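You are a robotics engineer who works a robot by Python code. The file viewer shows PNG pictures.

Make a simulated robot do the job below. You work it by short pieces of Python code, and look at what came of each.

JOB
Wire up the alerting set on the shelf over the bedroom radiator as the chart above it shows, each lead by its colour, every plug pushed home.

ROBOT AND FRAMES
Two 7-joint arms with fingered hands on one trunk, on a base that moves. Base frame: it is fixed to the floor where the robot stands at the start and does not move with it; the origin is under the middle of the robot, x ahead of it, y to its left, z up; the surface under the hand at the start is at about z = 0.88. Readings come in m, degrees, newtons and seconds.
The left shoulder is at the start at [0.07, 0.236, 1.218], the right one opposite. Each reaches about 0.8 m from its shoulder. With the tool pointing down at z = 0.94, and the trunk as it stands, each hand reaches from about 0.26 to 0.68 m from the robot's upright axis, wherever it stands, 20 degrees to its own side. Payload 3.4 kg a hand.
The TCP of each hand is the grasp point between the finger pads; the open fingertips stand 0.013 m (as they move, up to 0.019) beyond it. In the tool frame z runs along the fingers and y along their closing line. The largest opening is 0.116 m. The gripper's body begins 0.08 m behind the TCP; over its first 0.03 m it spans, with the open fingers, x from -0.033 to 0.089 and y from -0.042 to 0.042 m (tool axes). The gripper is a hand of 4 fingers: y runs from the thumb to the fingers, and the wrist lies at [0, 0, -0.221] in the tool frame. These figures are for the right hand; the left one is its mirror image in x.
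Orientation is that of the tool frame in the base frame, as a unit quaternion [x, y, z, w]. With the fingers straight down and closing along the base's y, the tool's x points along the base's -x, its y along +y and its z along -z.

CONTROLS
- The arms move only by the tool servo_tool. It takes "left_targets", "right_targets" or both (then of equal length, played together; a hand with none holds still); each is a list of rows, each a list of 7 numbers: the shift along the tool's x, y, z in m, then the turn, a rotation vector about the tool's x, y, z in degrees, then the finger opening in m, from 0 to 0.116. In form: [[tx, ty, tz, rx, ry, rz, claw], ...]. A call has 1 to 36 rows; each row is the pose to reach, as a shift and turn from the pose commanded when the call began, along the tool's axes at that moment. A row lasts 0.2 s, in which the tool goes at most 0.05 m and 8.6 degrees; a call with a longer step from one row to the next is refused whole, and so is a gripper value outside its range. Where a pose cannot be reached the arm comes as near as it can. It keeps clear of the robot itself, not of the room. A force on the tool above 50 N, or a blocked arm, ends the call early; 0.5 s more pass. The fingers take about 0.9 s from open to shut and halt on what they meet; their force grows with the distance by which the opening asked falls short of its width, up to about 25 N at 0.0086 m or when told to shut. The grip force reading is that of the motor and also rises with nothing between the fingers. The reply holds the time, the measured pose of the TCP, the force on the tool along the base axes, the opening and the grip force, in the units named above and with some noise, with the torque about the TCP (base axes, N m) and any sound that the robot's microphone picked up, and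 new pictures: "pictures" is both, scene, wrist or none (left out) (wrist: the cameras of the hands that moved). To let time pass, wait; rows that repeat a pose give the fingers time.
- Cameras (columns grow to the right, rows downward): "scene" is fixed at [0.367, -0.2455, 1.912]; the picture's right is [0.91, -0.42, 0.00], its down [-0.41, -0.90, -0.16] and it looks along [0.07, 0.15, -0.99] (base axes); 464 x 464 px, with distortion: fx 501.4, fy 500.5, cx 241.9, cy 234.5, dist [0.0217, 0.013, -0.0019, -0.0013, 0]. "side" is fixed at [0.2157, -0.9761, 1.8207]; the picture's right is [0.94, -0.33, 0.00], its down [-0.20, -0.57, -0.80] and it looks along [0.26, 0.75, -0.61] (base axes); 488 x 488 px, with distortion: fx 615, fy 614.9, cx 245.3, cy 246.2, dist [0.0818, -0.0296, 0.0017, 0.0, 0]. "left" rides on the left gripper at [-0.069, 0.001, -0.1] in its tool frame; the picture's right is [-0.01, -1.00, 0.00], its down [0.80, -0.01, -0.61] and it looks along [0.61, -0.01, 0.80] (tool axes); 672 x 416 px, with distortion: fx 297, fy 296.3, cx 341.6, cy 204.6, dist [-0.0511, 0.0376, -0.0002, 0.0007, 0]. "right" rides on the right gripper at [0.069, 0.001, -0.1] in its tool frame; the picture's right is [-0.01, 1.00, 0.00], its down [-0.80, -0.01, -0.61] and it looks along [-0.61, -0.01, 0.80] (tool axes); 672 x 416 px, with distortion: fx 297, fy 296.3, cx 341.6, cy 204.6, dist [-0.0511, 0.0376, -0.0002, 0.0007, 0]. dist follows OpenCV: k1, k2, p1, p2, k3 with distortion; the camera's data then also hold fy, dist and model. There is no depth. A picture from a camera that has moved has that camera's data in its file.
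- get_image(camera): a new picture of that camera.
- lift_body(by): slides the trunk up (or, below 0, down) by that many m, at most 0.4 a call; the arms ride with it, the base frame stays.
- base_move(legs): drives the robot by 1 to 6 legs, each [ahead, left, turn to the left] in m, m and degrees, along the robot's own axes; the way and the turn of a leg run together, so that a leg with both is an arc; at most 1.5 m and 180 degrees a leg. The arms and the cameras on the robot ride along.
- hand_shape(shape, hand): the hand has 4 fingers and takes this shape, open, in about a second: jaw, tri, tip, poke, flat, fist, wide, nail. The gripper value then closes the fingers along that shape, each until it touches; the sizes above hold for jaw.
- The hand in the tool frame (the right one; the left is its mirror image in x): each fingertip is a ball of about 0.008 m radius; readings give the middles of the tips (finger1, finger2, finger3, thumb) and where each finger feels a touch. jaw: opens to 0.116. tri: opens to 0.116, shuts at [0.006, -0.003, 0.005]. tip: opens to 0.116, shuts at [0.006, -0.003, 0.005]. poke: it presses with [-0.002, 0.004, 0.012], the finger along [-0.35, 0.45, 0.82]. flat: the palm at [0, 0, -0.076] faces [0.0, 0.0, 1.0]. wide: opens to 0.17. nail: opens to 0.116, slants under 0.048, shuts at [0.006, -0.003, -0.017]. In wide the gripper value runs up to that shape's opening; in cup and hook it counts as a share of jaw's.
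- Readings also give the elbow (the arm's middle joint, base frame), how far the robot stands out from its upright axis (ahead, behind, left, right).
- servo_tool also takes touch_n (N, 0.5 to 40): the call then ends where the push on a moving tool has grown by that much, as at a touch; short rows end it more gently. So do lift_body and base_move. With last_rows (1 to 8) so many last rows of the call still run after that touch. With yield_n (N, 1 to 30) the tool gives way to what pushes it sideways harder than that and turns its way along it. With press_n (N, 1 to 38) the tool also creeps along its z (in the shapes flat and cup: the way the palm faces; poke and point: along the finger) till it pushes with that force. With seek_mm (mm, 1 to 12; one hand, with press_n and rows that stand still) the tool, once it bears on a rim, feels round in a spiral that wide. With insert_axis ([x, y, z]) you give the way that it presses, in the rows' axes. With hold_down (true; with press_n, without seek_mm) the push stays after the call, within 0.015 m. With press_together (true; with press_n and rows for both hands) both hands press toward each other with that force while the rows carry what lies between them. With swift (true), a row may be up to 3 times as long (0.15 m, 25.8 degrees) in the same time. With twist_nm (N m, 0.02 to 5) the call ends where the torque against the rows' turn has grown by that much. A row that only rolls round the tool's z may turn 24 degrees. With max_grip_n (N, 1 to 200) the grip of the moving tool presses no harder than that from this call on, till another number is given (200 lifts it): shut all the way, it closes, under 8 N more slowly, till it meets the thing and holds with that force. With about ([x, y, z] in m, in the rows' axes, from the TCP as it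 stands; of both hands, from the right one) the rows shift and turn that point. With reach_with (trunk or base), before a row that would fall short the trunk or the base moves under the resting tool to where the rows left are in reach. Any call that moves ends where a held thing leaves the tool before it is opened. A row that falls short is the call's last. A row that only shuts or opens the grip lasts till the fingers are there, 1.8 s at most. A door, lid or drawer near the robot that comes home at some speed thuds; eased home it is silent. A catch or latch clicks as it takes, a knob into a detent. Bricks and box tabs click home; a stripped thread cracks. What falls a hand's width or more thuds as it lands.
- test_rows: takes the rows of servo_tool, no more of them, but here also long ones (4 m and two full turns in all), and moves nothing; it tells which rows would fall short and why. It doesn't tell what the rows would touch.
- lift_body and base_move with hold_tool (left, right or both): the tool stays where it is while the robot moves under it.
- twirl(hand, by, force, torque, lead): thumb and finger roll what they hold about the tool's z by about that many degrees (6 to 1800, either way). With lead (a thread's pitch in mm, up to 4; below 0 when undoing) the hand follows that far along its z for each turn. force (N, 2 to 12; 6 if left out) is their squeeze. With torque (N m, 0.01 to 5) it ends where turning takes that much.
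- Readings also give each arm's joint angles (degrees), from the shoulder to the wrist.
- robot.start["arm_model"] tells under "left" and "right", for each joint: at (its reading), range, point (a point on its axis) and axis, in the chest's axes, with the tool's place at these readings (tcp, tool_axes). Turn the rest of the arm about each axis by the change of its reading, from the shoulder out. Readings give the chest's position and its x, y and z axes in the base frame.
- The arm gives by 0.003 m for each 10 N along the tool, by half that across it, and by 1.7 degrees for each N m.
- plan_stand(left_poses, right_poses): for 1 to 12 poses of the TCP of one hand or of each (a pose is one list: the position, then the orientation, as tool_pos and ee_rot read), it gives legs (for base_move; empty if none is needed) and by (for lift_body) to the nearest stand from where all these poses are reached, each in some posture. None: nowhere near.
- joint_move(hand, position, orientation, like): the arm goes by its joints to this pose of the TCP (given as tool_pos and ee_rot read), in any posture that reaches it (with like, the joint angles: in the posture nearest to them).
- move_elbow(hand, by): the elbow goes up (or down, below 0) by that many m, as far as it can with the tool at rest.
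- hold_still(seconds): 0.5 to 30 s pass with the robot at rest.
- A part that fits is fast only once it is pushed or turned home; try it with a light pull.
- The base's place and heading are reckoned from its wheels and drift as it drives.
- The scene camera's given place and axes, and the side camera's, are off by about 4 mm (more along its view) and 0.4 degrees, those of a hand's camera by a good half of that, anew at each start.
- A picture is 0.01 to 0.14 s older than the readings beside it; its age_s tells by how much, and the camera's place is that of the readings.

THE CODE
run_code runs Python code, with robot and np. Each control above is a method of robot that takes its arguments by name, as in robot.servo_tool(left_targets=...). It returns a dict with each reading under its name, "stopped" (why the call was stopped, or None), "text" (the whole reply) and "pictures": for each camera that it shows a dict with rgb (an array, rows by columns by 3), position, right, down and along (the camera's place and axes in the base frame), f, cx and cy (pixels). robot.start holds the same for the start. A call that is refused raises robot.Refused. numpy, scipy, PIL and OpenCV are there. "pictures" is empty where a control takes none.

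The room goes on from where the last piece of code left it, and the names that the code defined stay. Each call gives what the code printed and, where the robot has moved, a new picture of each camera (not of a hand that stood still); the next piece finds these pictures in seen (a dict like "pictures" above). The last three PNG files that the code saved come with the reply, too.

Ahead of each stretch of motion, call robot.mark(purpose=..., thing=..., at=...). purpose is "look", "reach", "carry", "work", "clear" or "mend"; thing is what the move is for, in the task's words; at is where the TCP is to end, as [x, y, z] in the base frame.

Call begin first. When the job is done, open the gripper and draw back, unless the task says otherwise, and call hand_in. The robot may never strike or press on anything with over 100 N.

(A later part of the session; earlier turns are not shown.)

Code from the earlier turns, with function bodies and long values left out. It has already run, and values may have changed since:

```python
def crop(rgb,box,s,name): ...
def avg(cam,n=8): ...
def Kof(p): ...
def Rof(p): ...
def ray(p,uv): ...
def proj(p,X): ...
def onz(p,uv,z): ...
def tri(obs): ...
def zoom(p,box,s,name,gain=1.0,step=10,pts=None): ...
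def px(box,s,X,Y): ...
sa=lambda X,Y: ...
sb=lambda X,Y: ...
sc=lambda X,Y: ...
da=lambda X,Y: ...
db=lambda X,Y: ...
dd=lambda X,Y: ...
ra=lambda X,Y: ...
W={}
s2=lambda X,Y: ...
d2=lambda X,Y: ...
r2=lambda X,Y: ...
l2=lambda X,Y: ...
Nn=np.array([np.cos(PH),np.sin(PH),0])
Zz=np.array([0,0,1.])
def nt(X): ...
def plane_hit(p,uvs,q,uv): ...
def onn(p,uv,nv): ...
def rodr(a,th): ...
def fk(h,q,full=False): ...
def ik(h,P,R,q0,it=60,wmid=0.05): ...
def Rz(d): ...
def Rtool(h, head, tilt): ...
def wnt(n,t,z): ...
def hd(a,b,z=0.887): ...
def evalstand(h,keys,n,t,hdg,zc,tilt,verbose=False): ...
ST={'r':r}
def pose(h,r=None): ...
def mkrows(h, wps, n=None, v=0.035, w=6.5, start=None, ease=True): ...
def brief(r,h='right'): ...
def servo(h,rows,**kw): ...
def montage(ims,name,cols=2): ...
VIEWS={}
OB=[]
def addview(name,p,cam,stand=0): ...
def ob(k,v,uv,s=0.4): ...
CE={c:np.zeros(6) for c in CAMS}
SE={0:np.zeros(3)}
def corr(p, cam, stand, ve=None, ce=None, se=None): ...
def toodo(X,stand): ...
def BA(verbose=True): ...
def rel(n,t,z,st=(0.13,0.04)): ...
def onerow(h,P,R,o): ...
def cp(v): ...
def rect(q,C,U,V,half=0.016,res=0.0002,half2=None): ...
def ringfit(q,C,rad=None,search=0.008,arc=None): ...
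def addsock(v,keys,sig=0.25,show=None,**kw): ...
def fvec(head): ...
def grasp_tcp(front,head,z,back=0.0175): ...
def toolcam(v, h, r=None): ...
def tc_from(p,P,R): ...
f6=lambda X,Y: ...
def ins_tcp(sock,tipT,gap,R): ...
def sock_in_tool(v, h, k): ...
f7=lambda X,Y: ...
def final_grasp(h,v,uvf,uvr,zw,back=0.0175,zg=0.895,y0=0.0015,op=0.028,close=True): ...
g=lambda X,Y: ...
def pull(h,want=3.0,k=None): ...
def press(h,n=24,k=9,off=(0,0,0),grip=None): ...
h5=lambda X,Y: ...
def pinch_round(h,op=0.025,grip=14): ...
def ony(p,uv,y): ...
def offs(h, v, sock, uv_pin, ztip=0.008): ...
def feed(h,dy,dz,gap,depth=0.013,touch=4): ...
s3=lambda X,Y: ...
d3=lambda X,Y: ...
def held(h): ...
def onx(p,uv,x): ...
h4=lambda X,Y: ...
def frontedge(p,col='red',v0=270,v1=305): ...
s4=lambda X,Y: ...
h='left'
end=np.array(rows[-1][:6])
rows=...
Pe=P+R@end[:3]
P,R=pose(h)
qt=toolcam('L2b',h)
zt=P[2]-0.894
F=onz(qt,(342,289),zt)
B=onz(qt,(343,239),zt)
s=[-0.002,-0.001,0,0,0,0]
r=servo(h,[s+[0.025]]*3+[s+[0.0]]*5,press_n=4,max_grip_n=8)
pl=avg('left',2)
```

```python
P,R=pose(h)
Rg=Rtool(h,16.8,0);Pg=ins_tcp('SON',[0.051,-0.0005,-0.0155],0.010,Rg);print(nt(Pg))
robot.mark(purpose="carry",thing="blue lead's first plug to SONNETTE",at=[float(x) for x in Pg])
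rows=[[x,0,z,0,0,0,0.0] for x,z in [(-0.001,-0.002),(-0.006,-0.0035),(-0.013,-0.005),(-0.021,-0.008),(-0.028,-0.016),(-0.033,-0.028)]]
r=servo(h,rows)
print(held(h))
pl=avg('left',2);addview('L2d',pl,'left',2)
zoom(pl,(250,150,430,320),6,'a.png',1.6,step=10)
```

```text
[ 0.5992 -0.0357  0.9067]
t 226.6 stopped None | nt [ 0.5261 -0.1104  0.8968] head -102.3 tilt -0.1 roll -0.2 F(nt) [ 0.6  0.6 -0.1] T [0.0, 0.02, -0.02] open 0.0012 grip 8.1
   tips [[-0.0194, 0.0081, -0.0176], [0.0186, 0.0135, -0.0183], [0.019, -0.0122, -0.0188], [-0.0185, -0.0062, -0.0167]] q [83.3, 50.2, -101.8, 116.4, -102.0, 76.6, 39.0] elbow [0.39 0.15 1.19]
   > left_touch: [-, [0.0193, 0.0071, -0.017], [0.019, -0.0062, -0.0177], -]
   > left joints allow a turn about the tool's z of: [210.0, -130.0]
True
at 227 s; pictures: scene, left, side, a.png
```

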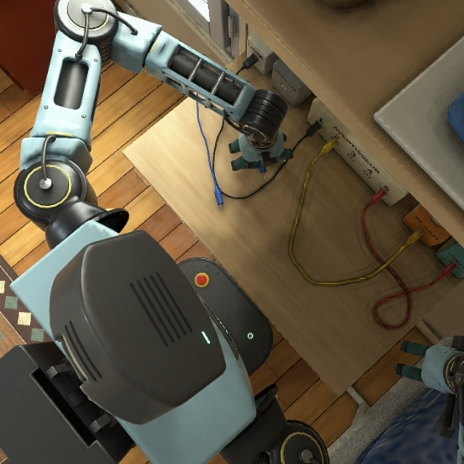

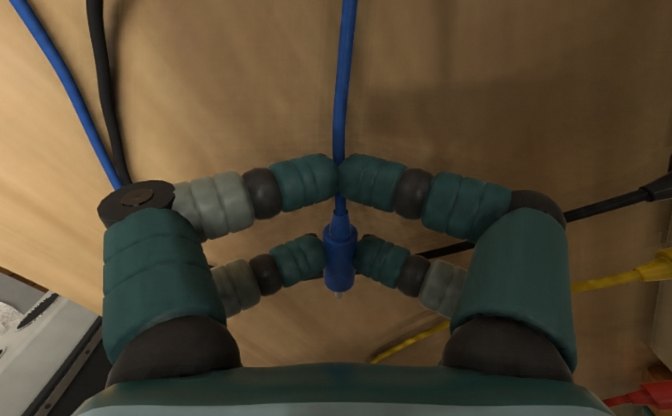

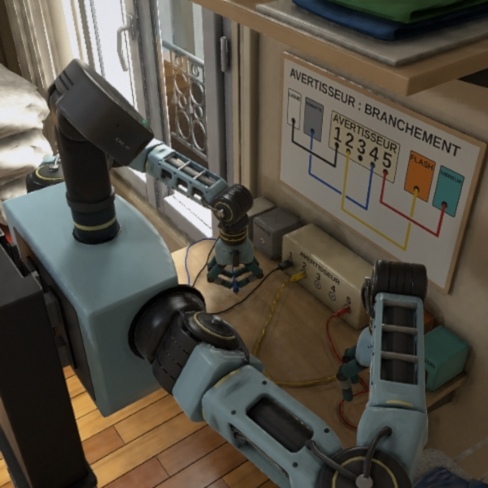

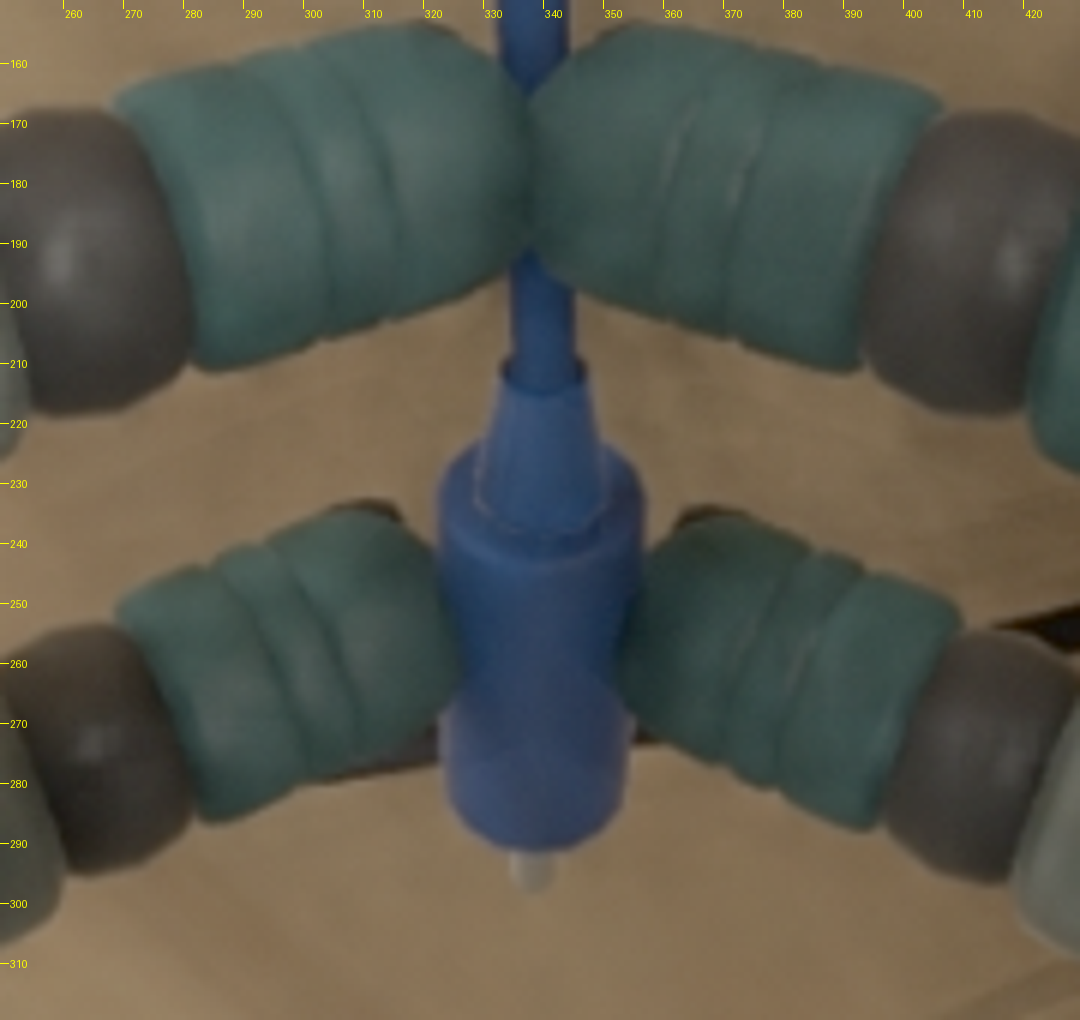

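```python
qt=toolcam('L2d',h)
F=onz(qt,(338.5,291.5),-0.0227);B=onz(qt,(339.5,243),-0.0227);print(F,B,np.linalg.norm(F-B))
Tp=onz(qt,(338.3,295),-0.0157);print('pin',Tp)
Rg=Rtool(h,16.8,0);Pg=ins_tcp('SON',[0.052,0.0008,-0.0157],0.009,Rg);print(nt(Pg))
Pm=wnt(0.562,-0.066,0.907)
rows=mkrows(h,[(Pm,Rtool(h,-35,0),0.0),(Pg,Rg,0.0)],w=7.0)
for a in rows:a[6]=0.0
print(len(rows));t=robot.test_rows(left_targets=rows);print(t['text'][:400])
r=servo(h,rows)
print(held(h))
pl=avg('left',4);addview('L2e',pl,'left',2)
zoom(pl,(280,200,400,370),6,'a.png',1.6,step=10)
```

```text
[ 0.0355 -0.0008 -0.0227] [ 0.0063 -0.001  -0.0227] 0.029207743351786653
pin [ 0.0477 -0.0007 -0.0157]
[ 0.5992 -0.0344  0.9065]
21
every row is in reach
left fingertips at the last pose, as now bent (base frame): [[0.568, 0.128, 0.926], [0.606, 0.134, 0.926], [0.599, 0.158, 0.926], [0.564, 0.141, 0.925]]
t 231.4 stopped None | nt [ 0.5997 -0.0339  0.9078] head 16.4 tilt 0.1 roll -0.1 F(nt) [-0.4  0.3 -0.3] T [-0.02, 0.04, -0.02] open 0.0012 grip 7.6
   tips [[-0.0194, 0.0081, -0.0176], [0.0186, 0.0135, -0.0183], [0.019, -0.0122, -0.0188], [-0.0196, -0.0063, -0.0178]] q [83.2, 53.7, -97.1, 100.2, -96.6, 78.4, 137.1] elbow [0.38 0.17 1.19]
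   > left_touch: [-, [0.0189, 0.0074, -0.0169], [0.0188, -0.0058, -0.0164], -]
   > left joints allow a turn about the tool's z of: [310.0, -30.0]
True
at 231 s; pictures: scene, left, side, a.png
```

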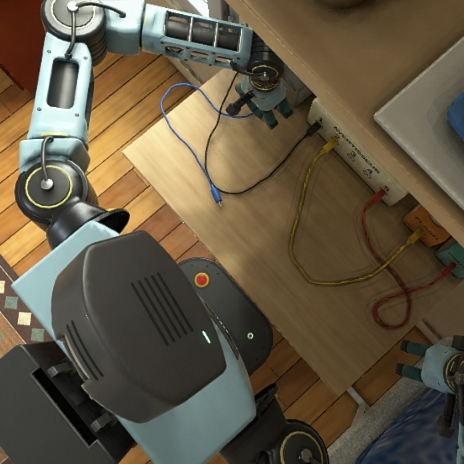

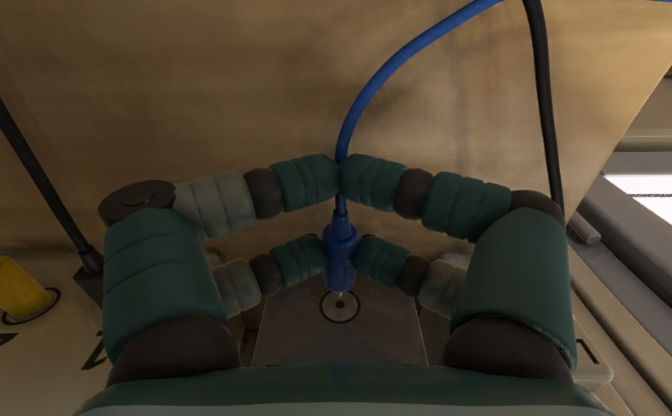

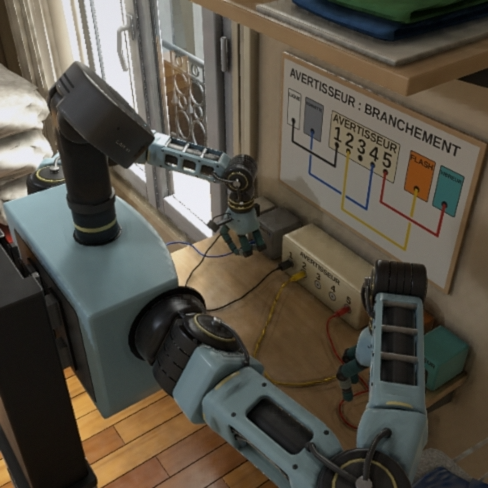

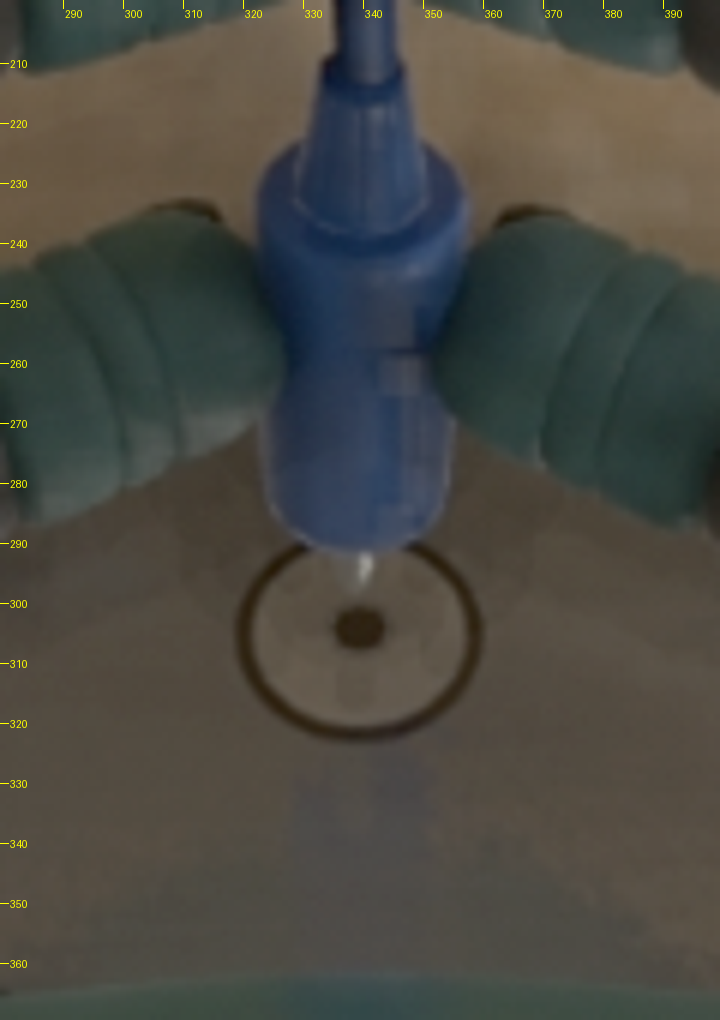

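```python
pl=avg('left',12);addview('L2e',pl,'left',2)
ims=addsock('L2e',['SON'],search=0.005,arc=np.linspace(-30,210,36))
BA(False);print(SE[2],CE['left'],nt(W['SON']))
for z in [-0.0157,-0.015,-0.0143]:
    offs(h,'L2e','SON',(338.7,295.3),z)
zoom(pl,(315,275,365,330),16,'a.png',1.9,step=5)
```

```text
L2e SON [339.36 304.43] [-0.34 -1.85  9.93] -0.342
[ 0.0012 -0.0011 -0.0038] [ 0.0005 -0.0002 -0.003   0.0003 -0.     -0.0016] [ 0.6604 -0.0371  0.9219]
L2e SON [339.35 304.42] [-0.01 -0.02  9.78] -0.342
socket [ 0.0603 -0.0012 -0.0126] pin [ 0.0483 -0.0008 -0.0157] gap 0.012 off [-0.     -0.0003  0.003 ]
L2e SON [339.35 304.42] [-0.01 -0.02  9.78] -0.342
socket [ 0.0603 -0.0012 -0.0126] pin [ 0.0493 -0.0008 -0.015 ] gap 0.011 off [-0.     -0.0003  0.0023]
L2e SON [339.35 304.42] [-0.01 -0.02  9.78] -0.342
socket [ 0.0603 -0.0012 -0.0126] pin [ 0.0503 -0.0008 -0.0143] gap 0.01 off [-0.     -0.0003  0.0016]
at 231 s; pictures: a.png
```

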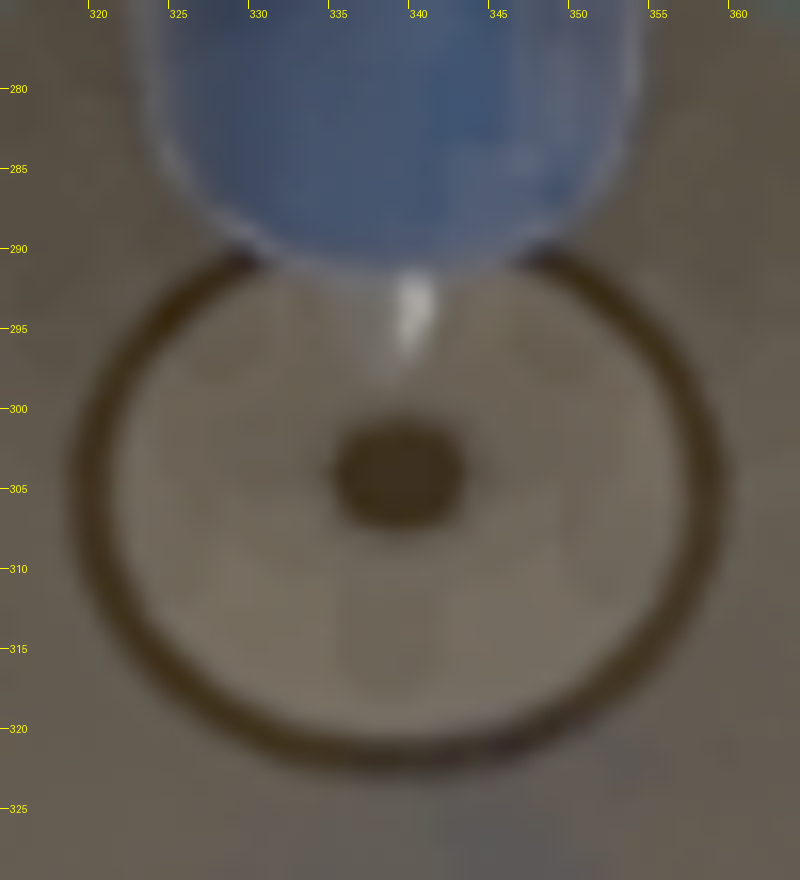

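```python
for o in OB:
    k,v=o[0],o[1]
    if k in('SON','1','2','3','4','5','LIGNE','FLASH','VIB') and VIEWS[v]['cam'] in('left','right'):
        q=cp(v);D=np.linalg.norm(W[k]-q['position'])
        if D<0.24:
            uv,x,f=ringfit(q,W[k],search=0.002,arc=np.linspace(-30,210,36))
            print(v,VIEWS[v]['cam'],k,round(D,3),(x*1000).round(2),round(f,2))
```

```text
R3 right 2 0.236 [-0.01 -0.14  9.72] -0.22
R7 right 1 0.165 [ 0.03 -0.16  9.64] -0.28
R7 right 4 0.218 [-0.17 -0.16  9.85] -0.28
R6 right 1 0.13 [0.05 0.02 9.65] -0.39
R4 right SON 0.188 [-0.1  -0.02  9.93] -0.22
R17 right 2 0.168 [0.   0.06 9.77] -0.29
R17 right 5 0.22 [-0.07 -0.08  9.78] -0.27
R17 right SON 0.23 [ 0.03 -0.04  9.87] -0.24
R13 right 4 0.189 [ 0.03 -0.1   9.86] -0.34
R12 right LIGNE 0.164 [ 0.02 -0.02  9.81] -0.27
R26 right FLASH 0.162 [-0.02 -0.    9.86] -0.27
R34 right 5 0.163 [-0.03  0.03  9.83] -0.29
R35 right 4 0.222 [ 0.05 -0.    9.8 ] -0.22
R35 right 5 0.208 [-0.04 -0.16  9.7 ] -0.24
R42 right 5 0.148 [0.01 0.02 9.75] -0.32
R43 right 5 0.144 [0.   0.06 9.85] -0.32
R50 right VIB 0.143 [-0.01 -0.01  9.78] -0.31
R51 right VIB 0.14 [-0.01  0.    9.79] -0.3
L2e left SON 0.158 [-0.01 -0.02  9.78] -0.34
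at 231 s; pictures: none, as the robot has not moved
```

```python
P,R=pose(h);a=R.T@Nn;off=np.array([0,-0.0003,0.0024])
robot.mark(purpose="carry",thing="blue lead's first plug to SONNETTE",at=[float(x) for x in P+R@(a*0.007+off)])
rows=[[*map(float,a*x+off*u),0,0,0,0.0] for x,u in [(0.002,0.6),(0.005,1),(0.007,1)]]
r=servo(h,rows)
pl=avg('left',8);addview('L2f',pl,'left',2)
offs(h,'L2f','SON',(338.6,295.3),-0.0152)
zoom(pl,(315,270,365,325),16,'a.png',1.9,step=5)
```

```text
t 232.5 stopped None | nt [ 0.606  -0.0336  0.9053] head 16.8 tilt 0.2 roll 0.1 F(nt) [ 1.1  0.4 -0.3] T [-0.06, -0.03, 0.0] open 0.0012 grip 8.0
   tips [[-0.0194, 0.0081, -0.0176], [0.0186, 0.0135, -0.0183], [0.019, -0.0122, -0.0188], [-0.0196, -0.0063, -0.0178]] q [82.9, 52.9, -96.9, 98.4, -96.4, 78.0, 136.4] elbow [0.38 0.16 1.19]
   > left_touch: [-, [0.0188, 0.0068, -0.0167], [0.0198, -0.0061, -0.017], -]
   > left joints allow a turn about the tool's z of: [300.0, -30.0]
L2f SON [337.81 300.96] [-0.62  0.56  9.71] -0.342
socket [ 0.0539 -0.0004 -0.015 ] pin [ 0.049  -0.0008 -0.0152] gap 0.0049 off [-0.      0.0004  0.0002]
at 232 s; pictures: scene, left, side, a.png
```

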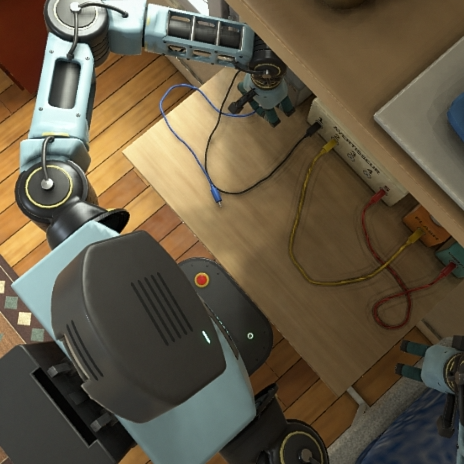

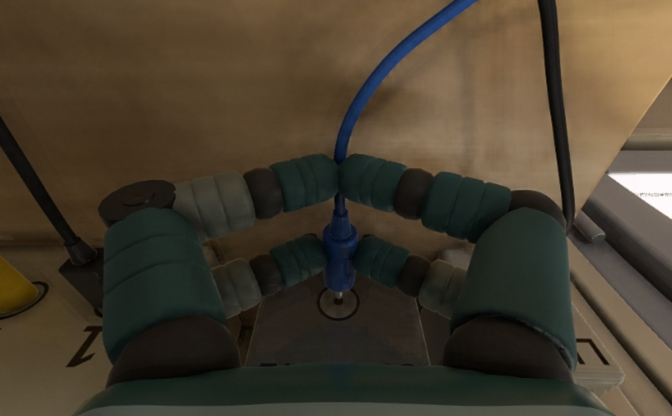

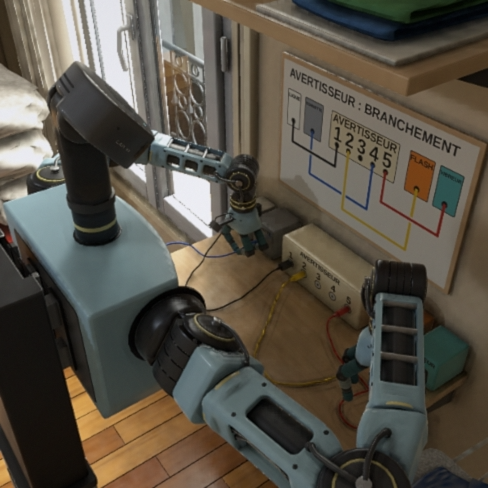

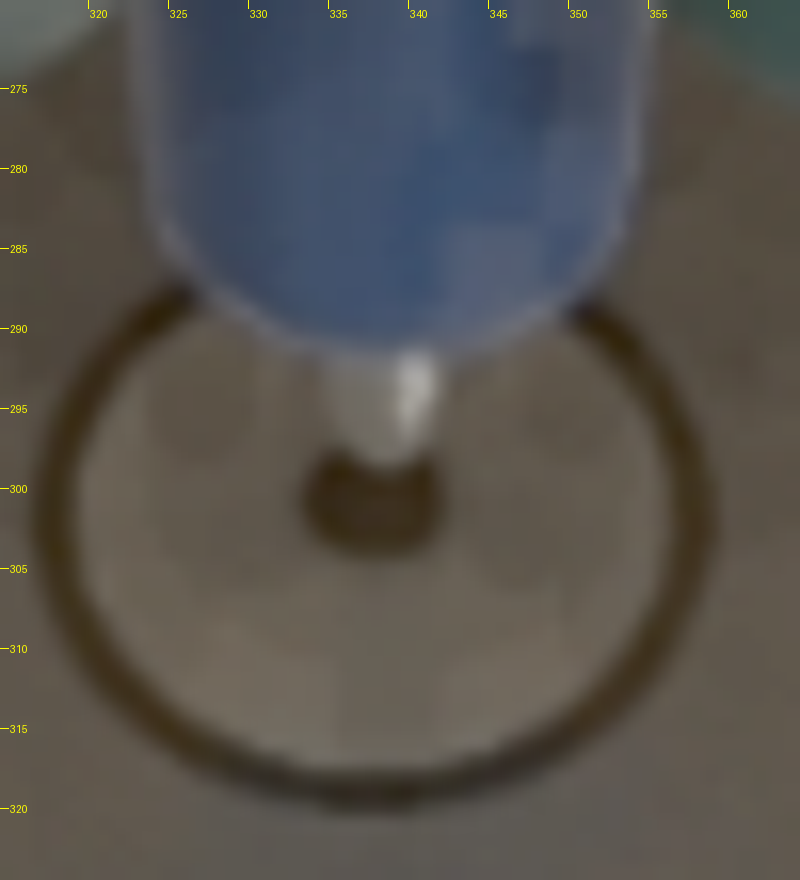

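```python
P,R=pose(h);a=R.T@Nn;off=np.array([0,0.0003,0.0002])
robot.mark(purpose="work",thing="blue plug into SONNETTE",at=[float(x) for x in P+Nn*0.018])
rows=[[*map(float,a*x+off),0,0,0,0.0] for x in np.arange(0.0015,0.0196,0.0015)]
n0=nt(P)[0];r=servo(h,rows,touch_n=3);print('went',nt(r['left_tool_pos'])[0]-n0)
pl=avg('left',3);addview('L2g',pl,'left',2)
zoom(pl,(300,215,380,325),9,'a.png',1.9,step=5)
```

```text
t 234.6 stopped stopped in row 8 (left hand): the force on the tool changed by as much as was asked; the commanded pose now lies on the row's line, as far along as the tool got | nt [ 0.6161 -0.034   0.9043] head 16.8 tilt 0.2 roll 0.1 F(nt) [ 1.4 -0.2 -0.2] T [-0.03, 0.01, 0.03] open 0.0012 grip 8.1
   tips [[-0.0194, 0.0081, -0.0176], [0.0186, 0.0135, -0.0183], [0.019, -0.0122, -0.0188], [-0.0196, -0.0056, -0.0173]] q [82.6, 51.3, -96.5, 95.7, -96.1, 77.9, 135.3] elbow [0.38 0.16 1.19]
   > left_touch: [-, [0.0189, 0.0066, -0.017], [0.0196, -0.006, -0.0171], -]
   > left joints allow a turn about the tool's z of: [300.0, -30.0]
   > stopped in row 8 (left hand): the force on the tool changed by as much as was asked; the commanded pose now lies on the row's line, as far along as the tool got
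went 0.0101043105681754
at 235 s; pictures: scene, left, side, a.png
```

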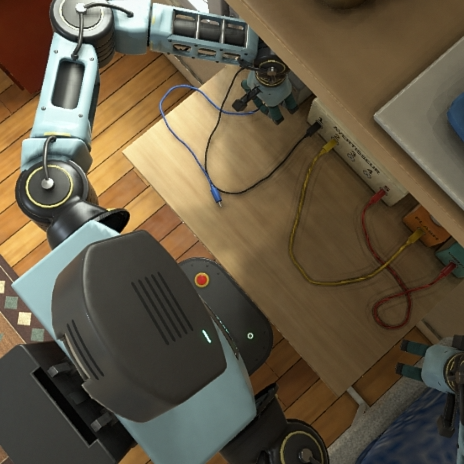

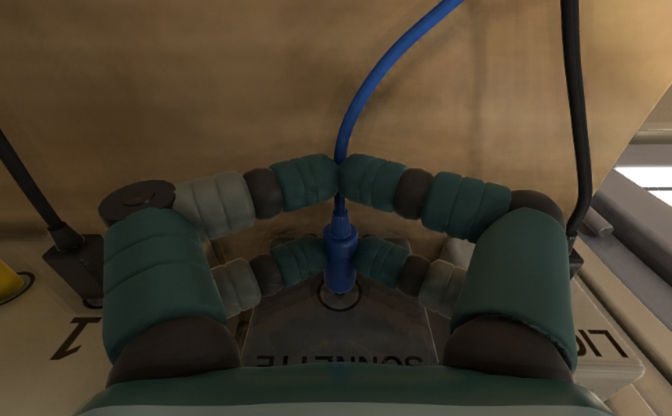

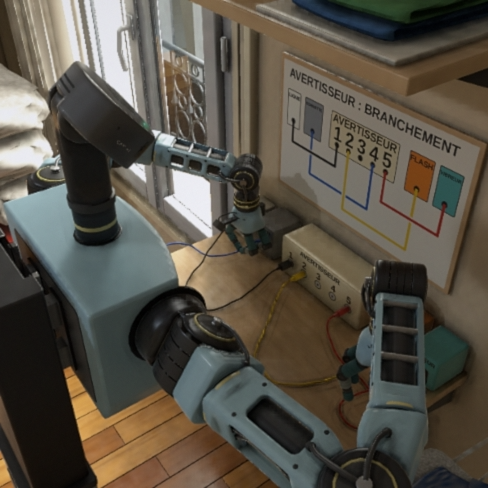

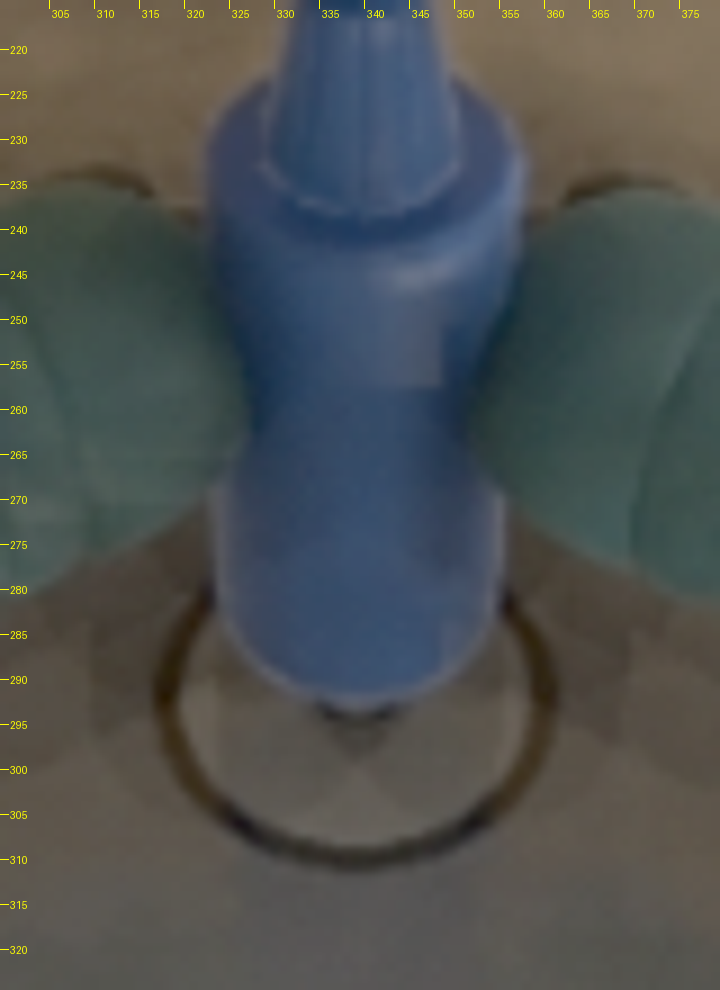

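```python
r=servo(h,[[0,0,-0.0011,0,0,0,0.0]]*2,max_grip_n=20)
n1=nt(r['left_tool_pos'])[0]
r=press(h,20,9)
print('went',nt(r['left_tool_pos'])[0]-n1)
pl=avg('left',3);addview('L2h',pl,'left',2)
zoom(pl,(300,205,380,315),9,'a.png',1.9,step=5)
```

```text
t 235.4 stopped None | nt [ 0.6158 -0.0341  0.906 ] head 16.8 tilt 0.1 roll 0.1 F(nt) [ 2.7  0.1 -0.5] T [-0.05, 0.06, -0.03] open 0.0005 grip 20.6
   tips [[-0.0193, 0.0073, -0.0188], [0.019, 0.0117, -0.0185], [0.0189, -0.0113, -0.0173], [-0.0185, -0.0034, -0.0194]] q [82.8, 51.5, -96.5, 96.0, -96.0, 78.2, 135.3] elbow [0.39 0.16 1.19]
   > left_touch: [-, [0.0196, 0.0076, -0.0171], [0.0191, -0.0067, -0.0181], -]
   > left joints allow a turn about the tool's z of: [300.0, -30.0]
t 237.6 stopped None | nt [ 0.6253 -0.0331  0.9056] head 16.8 tilt 0.5 roll -0.0 F(nt) [-15.6  -0.1  -0.7] T [0.08, -0.26, 0.01] open 0.0004 grip 20.1
   tips [[-0.0193, 0.0073, -0.0188], [0.019, 0.0117, -0.0185], [0.0189, -0.0113, -0.0173], [-0.0185, -0.0034, -0.0194]] q [82.4, 49.2, -96.1, 91.7, -95.6, 78.1, 133.3] elbow [0.39 0.15 1.19]
   > left_mean force: [-9.85, -3.11, -0.84]
   > left_touch: [-, [0.0191, 0.007, -0.0171], [0.0188, -0.0062, -0.018], -]
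   > right_mean force: [-0.15, -0.07, -0.28]
   > left joints allow a turn about the tool's z of: [300.0, -40.0]
   > heard: snap
went 0.00952273240667112
at 238 s; pictures: scene, left, side, a.png
```

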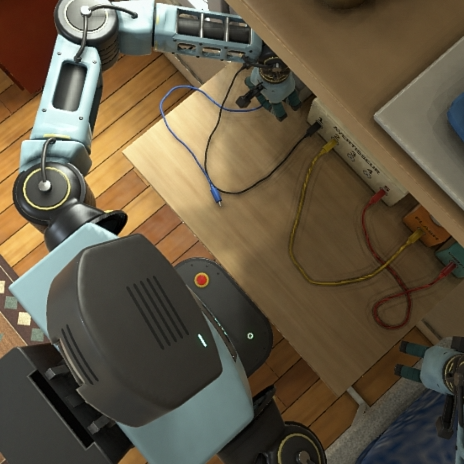

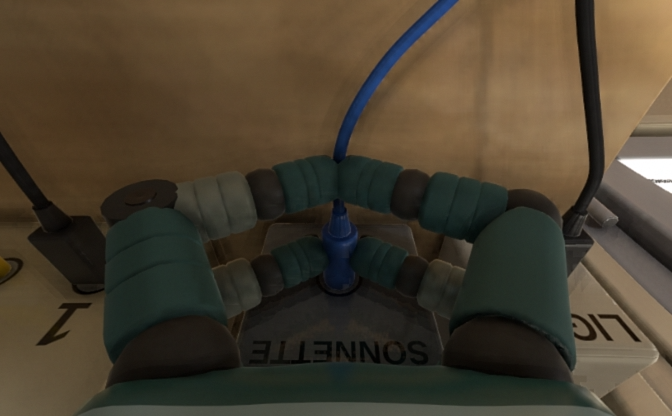

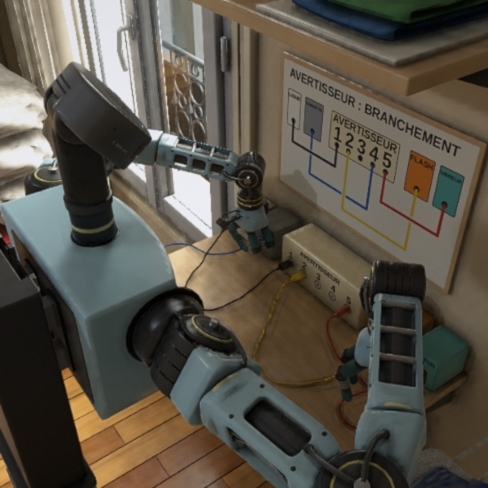

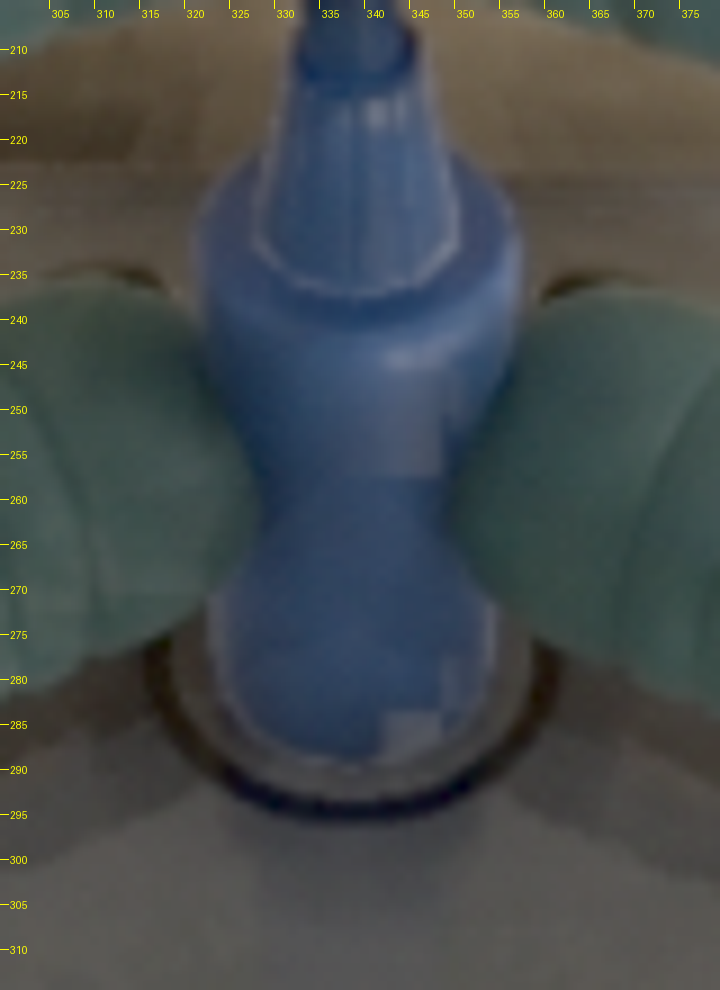

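```python
robot.mark(purpose="work",thing="light pull on the blue plug in SONNETTE",at=[float(x) for x in pose(h)[0]-0.002*Nn])
r=pull(h,3.0)
pl=avg('left',3);addview('L2i',pl,'left',2)
zoom(pl,(300,205,380,315),9,'a.png',1.9,step=5)
ps=avg('scene',12)
zoom(ps,(150,70,330,220),6,'b.png',1.3,step=10)
zoom(ps,(195,165,245,215),18,'c.png',1.3,step=5)
```

```text
back 0.009296803389586186
t 238.7 stopped None | nt [ 0.6235 -0.0335  0.9054] head 16.7 tilt 0.2 roll 0.1 F(nt) [ 3.4  0.6 -2.3] T [0.01, 0.05, 0.02] open 0.0004 grip 19.8
   tips [[-0.0193, 0.0073, -0.0188], [0.019, 0.0117, -0.0185], [0.0189, -0.0113, -0.0173], [-0.0185, -0.0034, -0.0194]] q [82.6, 50.3, -96.0, 93.7, -95.8, 78.4, 134.2] elbow [0.39 0.15 1.19]
   > left_mean force: [2.4, 0.67, -2.59]
   > left_touch: [-, [0.0189, 0.0064, -0.0165], [0.019, -0.006, -0.0171], -]
   > right_mean force: [-0.44, -0.38, -0.04]
   > left joints allow a turn about the tool's z of: [300.0, -40.0]
at 239 s; pictures: scene, right, side, a.png, b.png, c.png
```

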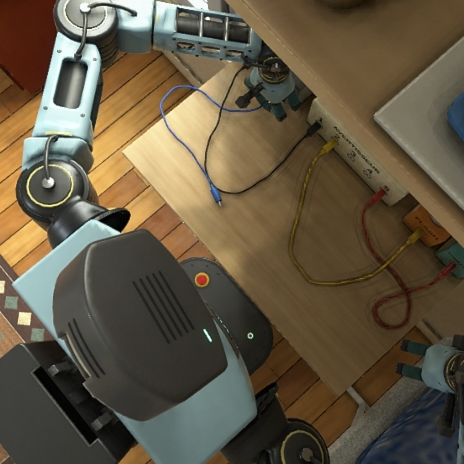

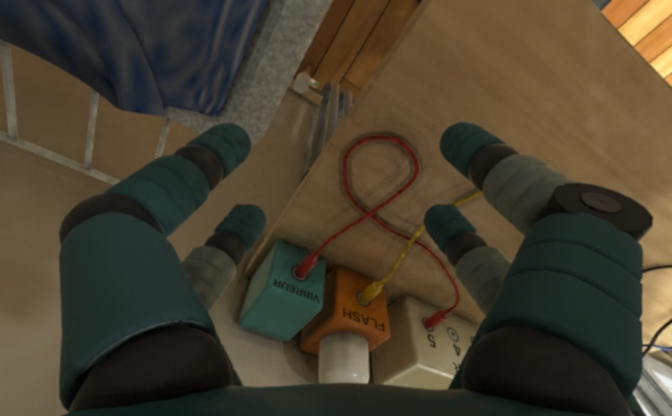

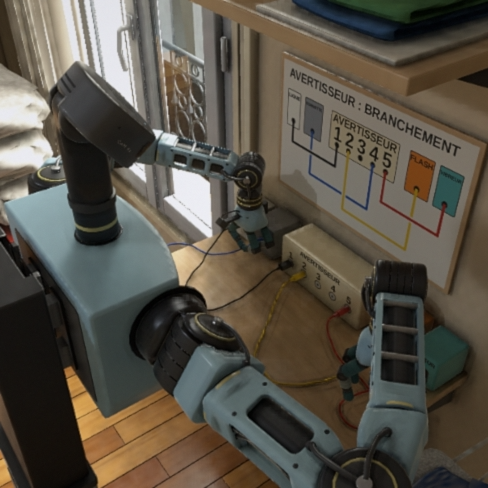

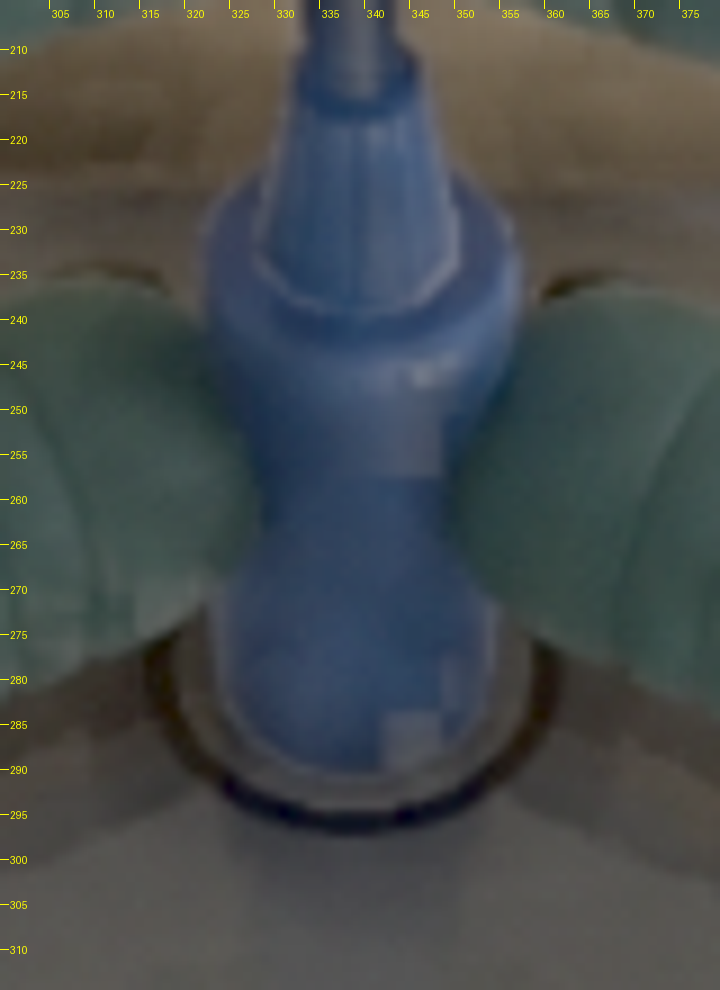

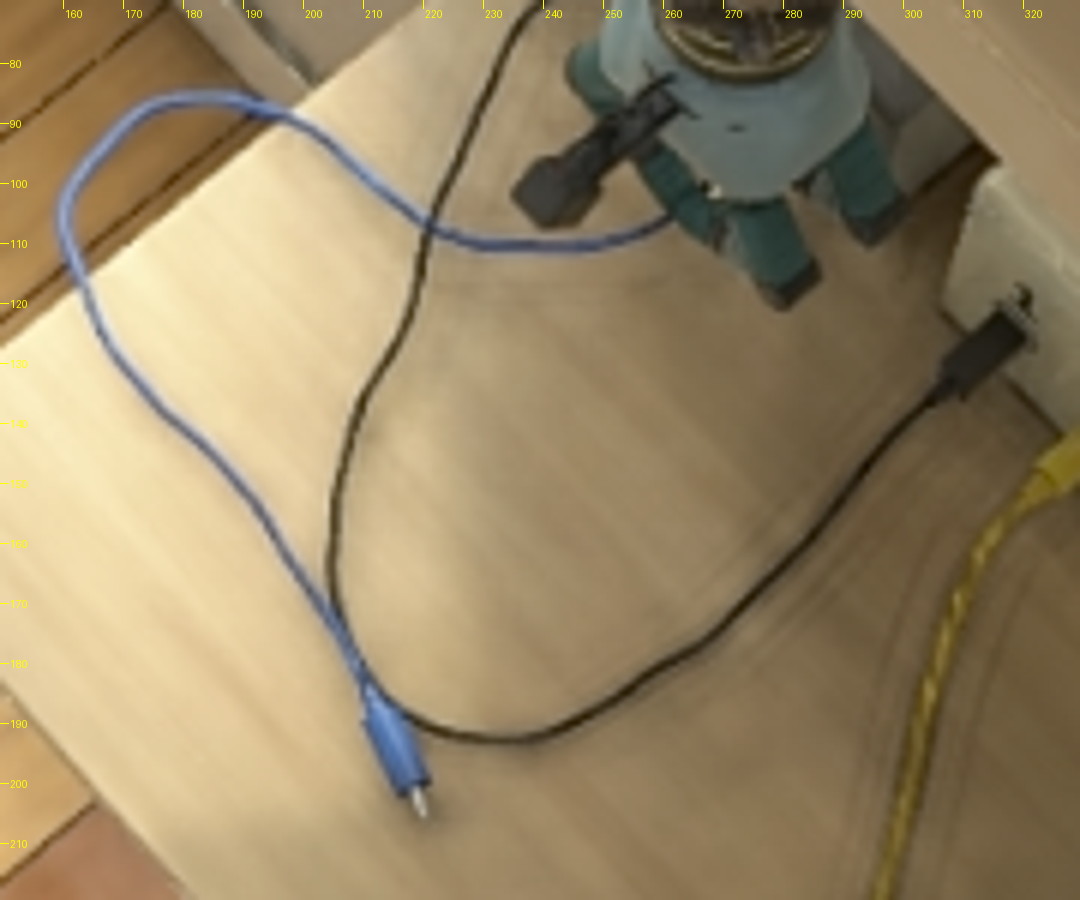

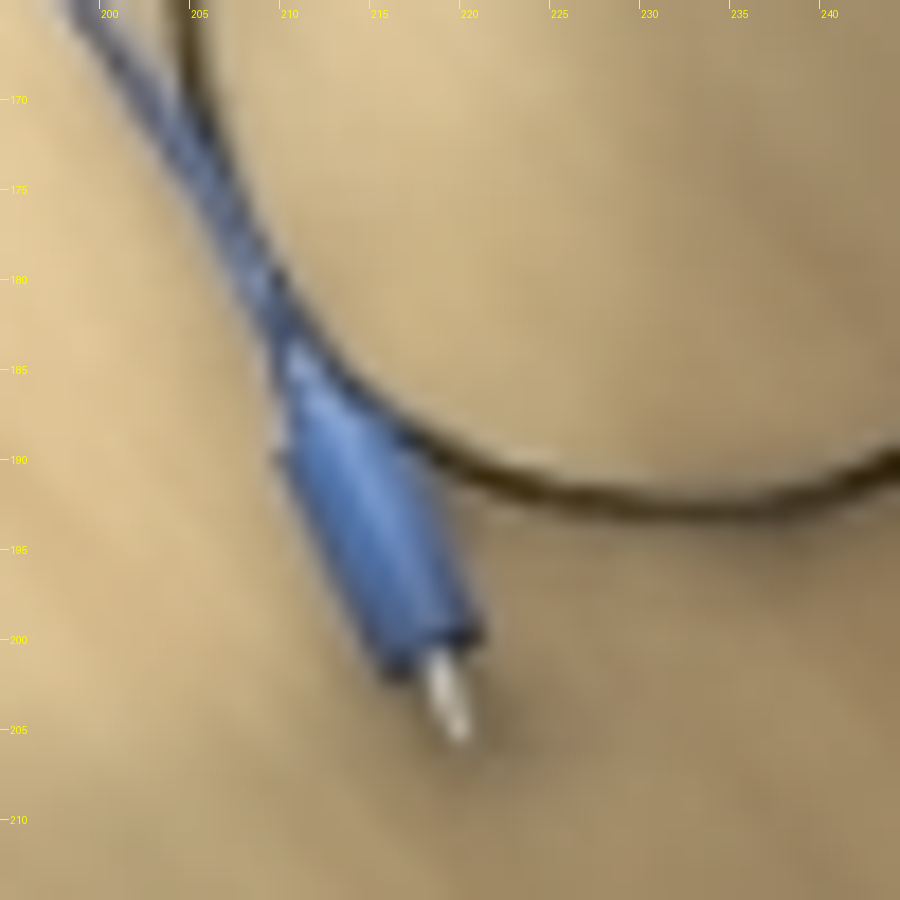

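```python
qs=corr(ps,'scene',0)
FB2=onz(qs,(218.3,200.7),0.887);RB2=onz(qs,(213.2,188.3),0.887)
d=FB2-RB2;hb2=np.degrees(np.arctan2(d[1],d[0]));print(nt(FB2),np.linalg.norm(d),hb2)
d2=onz(qs,(220.1,205.6),0.887)-onz(qs,(210.5,182.5),0.887);print('long axis',np.degrees(np.arctan2(d2[1],d2[0])))
f=fvec(hb2);l=np.cross(Zz,f)
for uv in [(205,165),(205.5,170),(207.5,176),(210.5,181.5),(214,186),(217.5,189),(220,190.5),(225,192),(230,192.7),(235,192.8),(245,190)]:
    X=onz(qs,uv,0.882)-FB2;print(uv,round(X@f*1000,1),round(X@l*1000,1))
pts=[(261,105),(252,109.5),(240,110.5),(228,109.5),(220,106),(210,98),(200,90),(190,86.5),(180,85.5),(172,88),(164,96),(160,105),(162,116),(167,128),(176,138),(186,147),(194,157),(202,170),(210,182)]
Xs=np.array([onz(qs,u,0.885) for u in pts]);print('len',np.linalg.norm(np.diff(Xs,axis=0),axis=1).sum(),nt(Xs[0]),'cross',nt(Xs[4]))
def gt(front,head,z,back): return grasp_tcp(front,head,z,back)
P,R=pose(h)
Ph=gt(FB2,hb2,0.897,0.004);Rh=Rtool(h,hb2,0);print(nt(Ph))
rows=mkrows(h,[(P+np.array([0,0,0.028])-0.008*Nn,R,0.026),(wnt(0.54,-0.05,0.938),Rtool(h,-25,0),0.026),(Ph,Rh,0.024)],w=7.2)
print(len(rows),robot.test_rows(left_targets=rows)['text'][:300])
```

```text
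[ 0.4006 -0.1236  0.887 ] 0.02898484686555544 -92.52878485921016
long axis -92.32008429208645
(205, 165) -84.5 3.0
(205.5, 170) -73.8 -0.1
(207.5, 176) -59.9 -1.0
(210.5, 181.5) -46.3 0.4
(214, 186) -34.3 3.6
(217.5, 189) -25.5 8.1
(220, 190.5) -20.4 11.8
(225, 192) -13.4 20.4
(230, 192.7) -8.0 29.6
(235, 192.8) -3.8 39.3
(245, 190) -1.4 61.2
len 0.4694312979496598 [ 0.6103 -0.0242  0.885 ] cross [0.5422 0.033  0.885 ]
[ 0.4069 -0.1013  0.897 ]
20 every row is in reach
left fingertips at the last pose, as now bent (base frame): [[0.412, 0.039, 0.917], [0.405, 0.001, 0.916], [0.428, 0.0, 0.916], [0.423, 0.038, 0.917]]
at 239 s; pictures: scene, side
```

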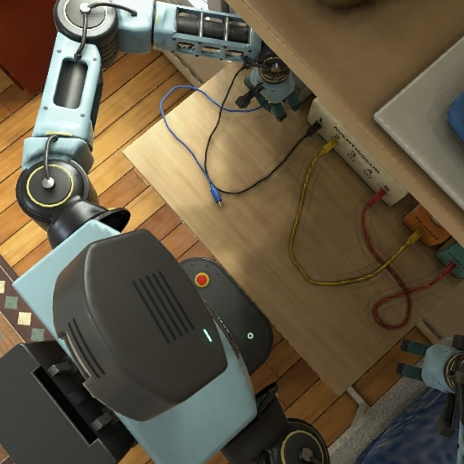

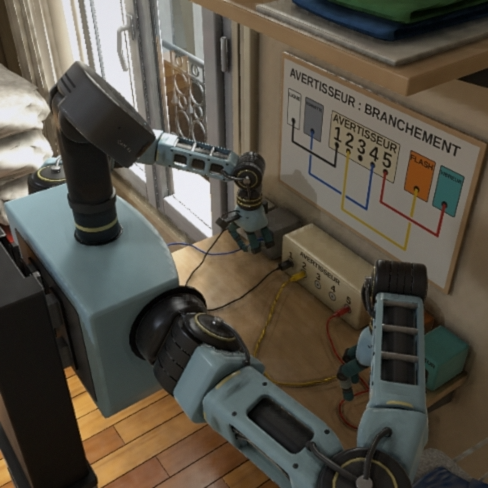

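```python
P,R=pose(h)
robot.mark(purpose="clear",thing="blue plug in SONNETTE",at=[float(x) for x in P+np.array([0,0,0.028])-0.008*Nn])
r=servo(h,[[0,0,0,0,0,0,0.026]]*2+[[-0.001,0,-0.005,0,0,0,0.026],[-0.004,0,-0.015,0,0,0,0.026],[-0.010,0,-0.027,0,0,0,0.026]])
robot.mark(purpose="reach",thing="blue lead's second plug",at=[float(x) for x in Ph])
rows=mkrows(h,[(wnt(0.535,-0.05,0.936),Rtool(h,-28,0),0.026),(Ph,Rh,0.026)],w=7.2)
for a in rows:a[6]=0.026
r=servo(h,rows)
pl=avg('left',8);addview('L2j',pl,'left',2)
zoom(pl,(270,90,420,290),5,'a.png',1.4,step=10)
```

```text
t 241.4 stopped None | nt [ 0.6123 -0.033   0.9343] head 16.7 tilt 0.3 roll 0.2 F(nt) [ 0.6  0.1 -0.3] T [0.01, -0.06, 0.0] open 0.0264 grip 0.1
   tips [[-0.0185, 0.0205, -0.0172], [0.0194, 0.0215, -0.0168], [0.0189, -0.0206, -0.0176], [-0.0186, -0.021, -0.0168]] q [84.9, 52.8, -94.6, 98.2, -94.5, 81.6, 135.8] elbow [0.38 0.16 1.2 ]
   > left joints allow a turn about the tool's z of: [300.0, -30.0]
t 245.6 stopped None | nt [ 0.4073 -0.1022  0.8971] head -92.3 tilt -0.3 roll 0.3 F(nt) [ 0.7  0.8 -0.7] T [0.0, -0.01, 0.0] open 0.0264 grip 0.1
   tips [[-0.0185, 0.0205, -0.0172], [0.0194, 0.0215, -0.0168], [0.0189, -0.0206, -0.0176], [-0.0186, -0.021, -0.0168]] q [81.2, 61.2, -106.1, 141.9, -111.7, 79.3, 64.2] elbow [0.34 0.19 1.19]
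   > left joints allow a turn about the tool's z of: [240.0, -110.0]
at 246 s; pictures: scene, left, side, a.png
```

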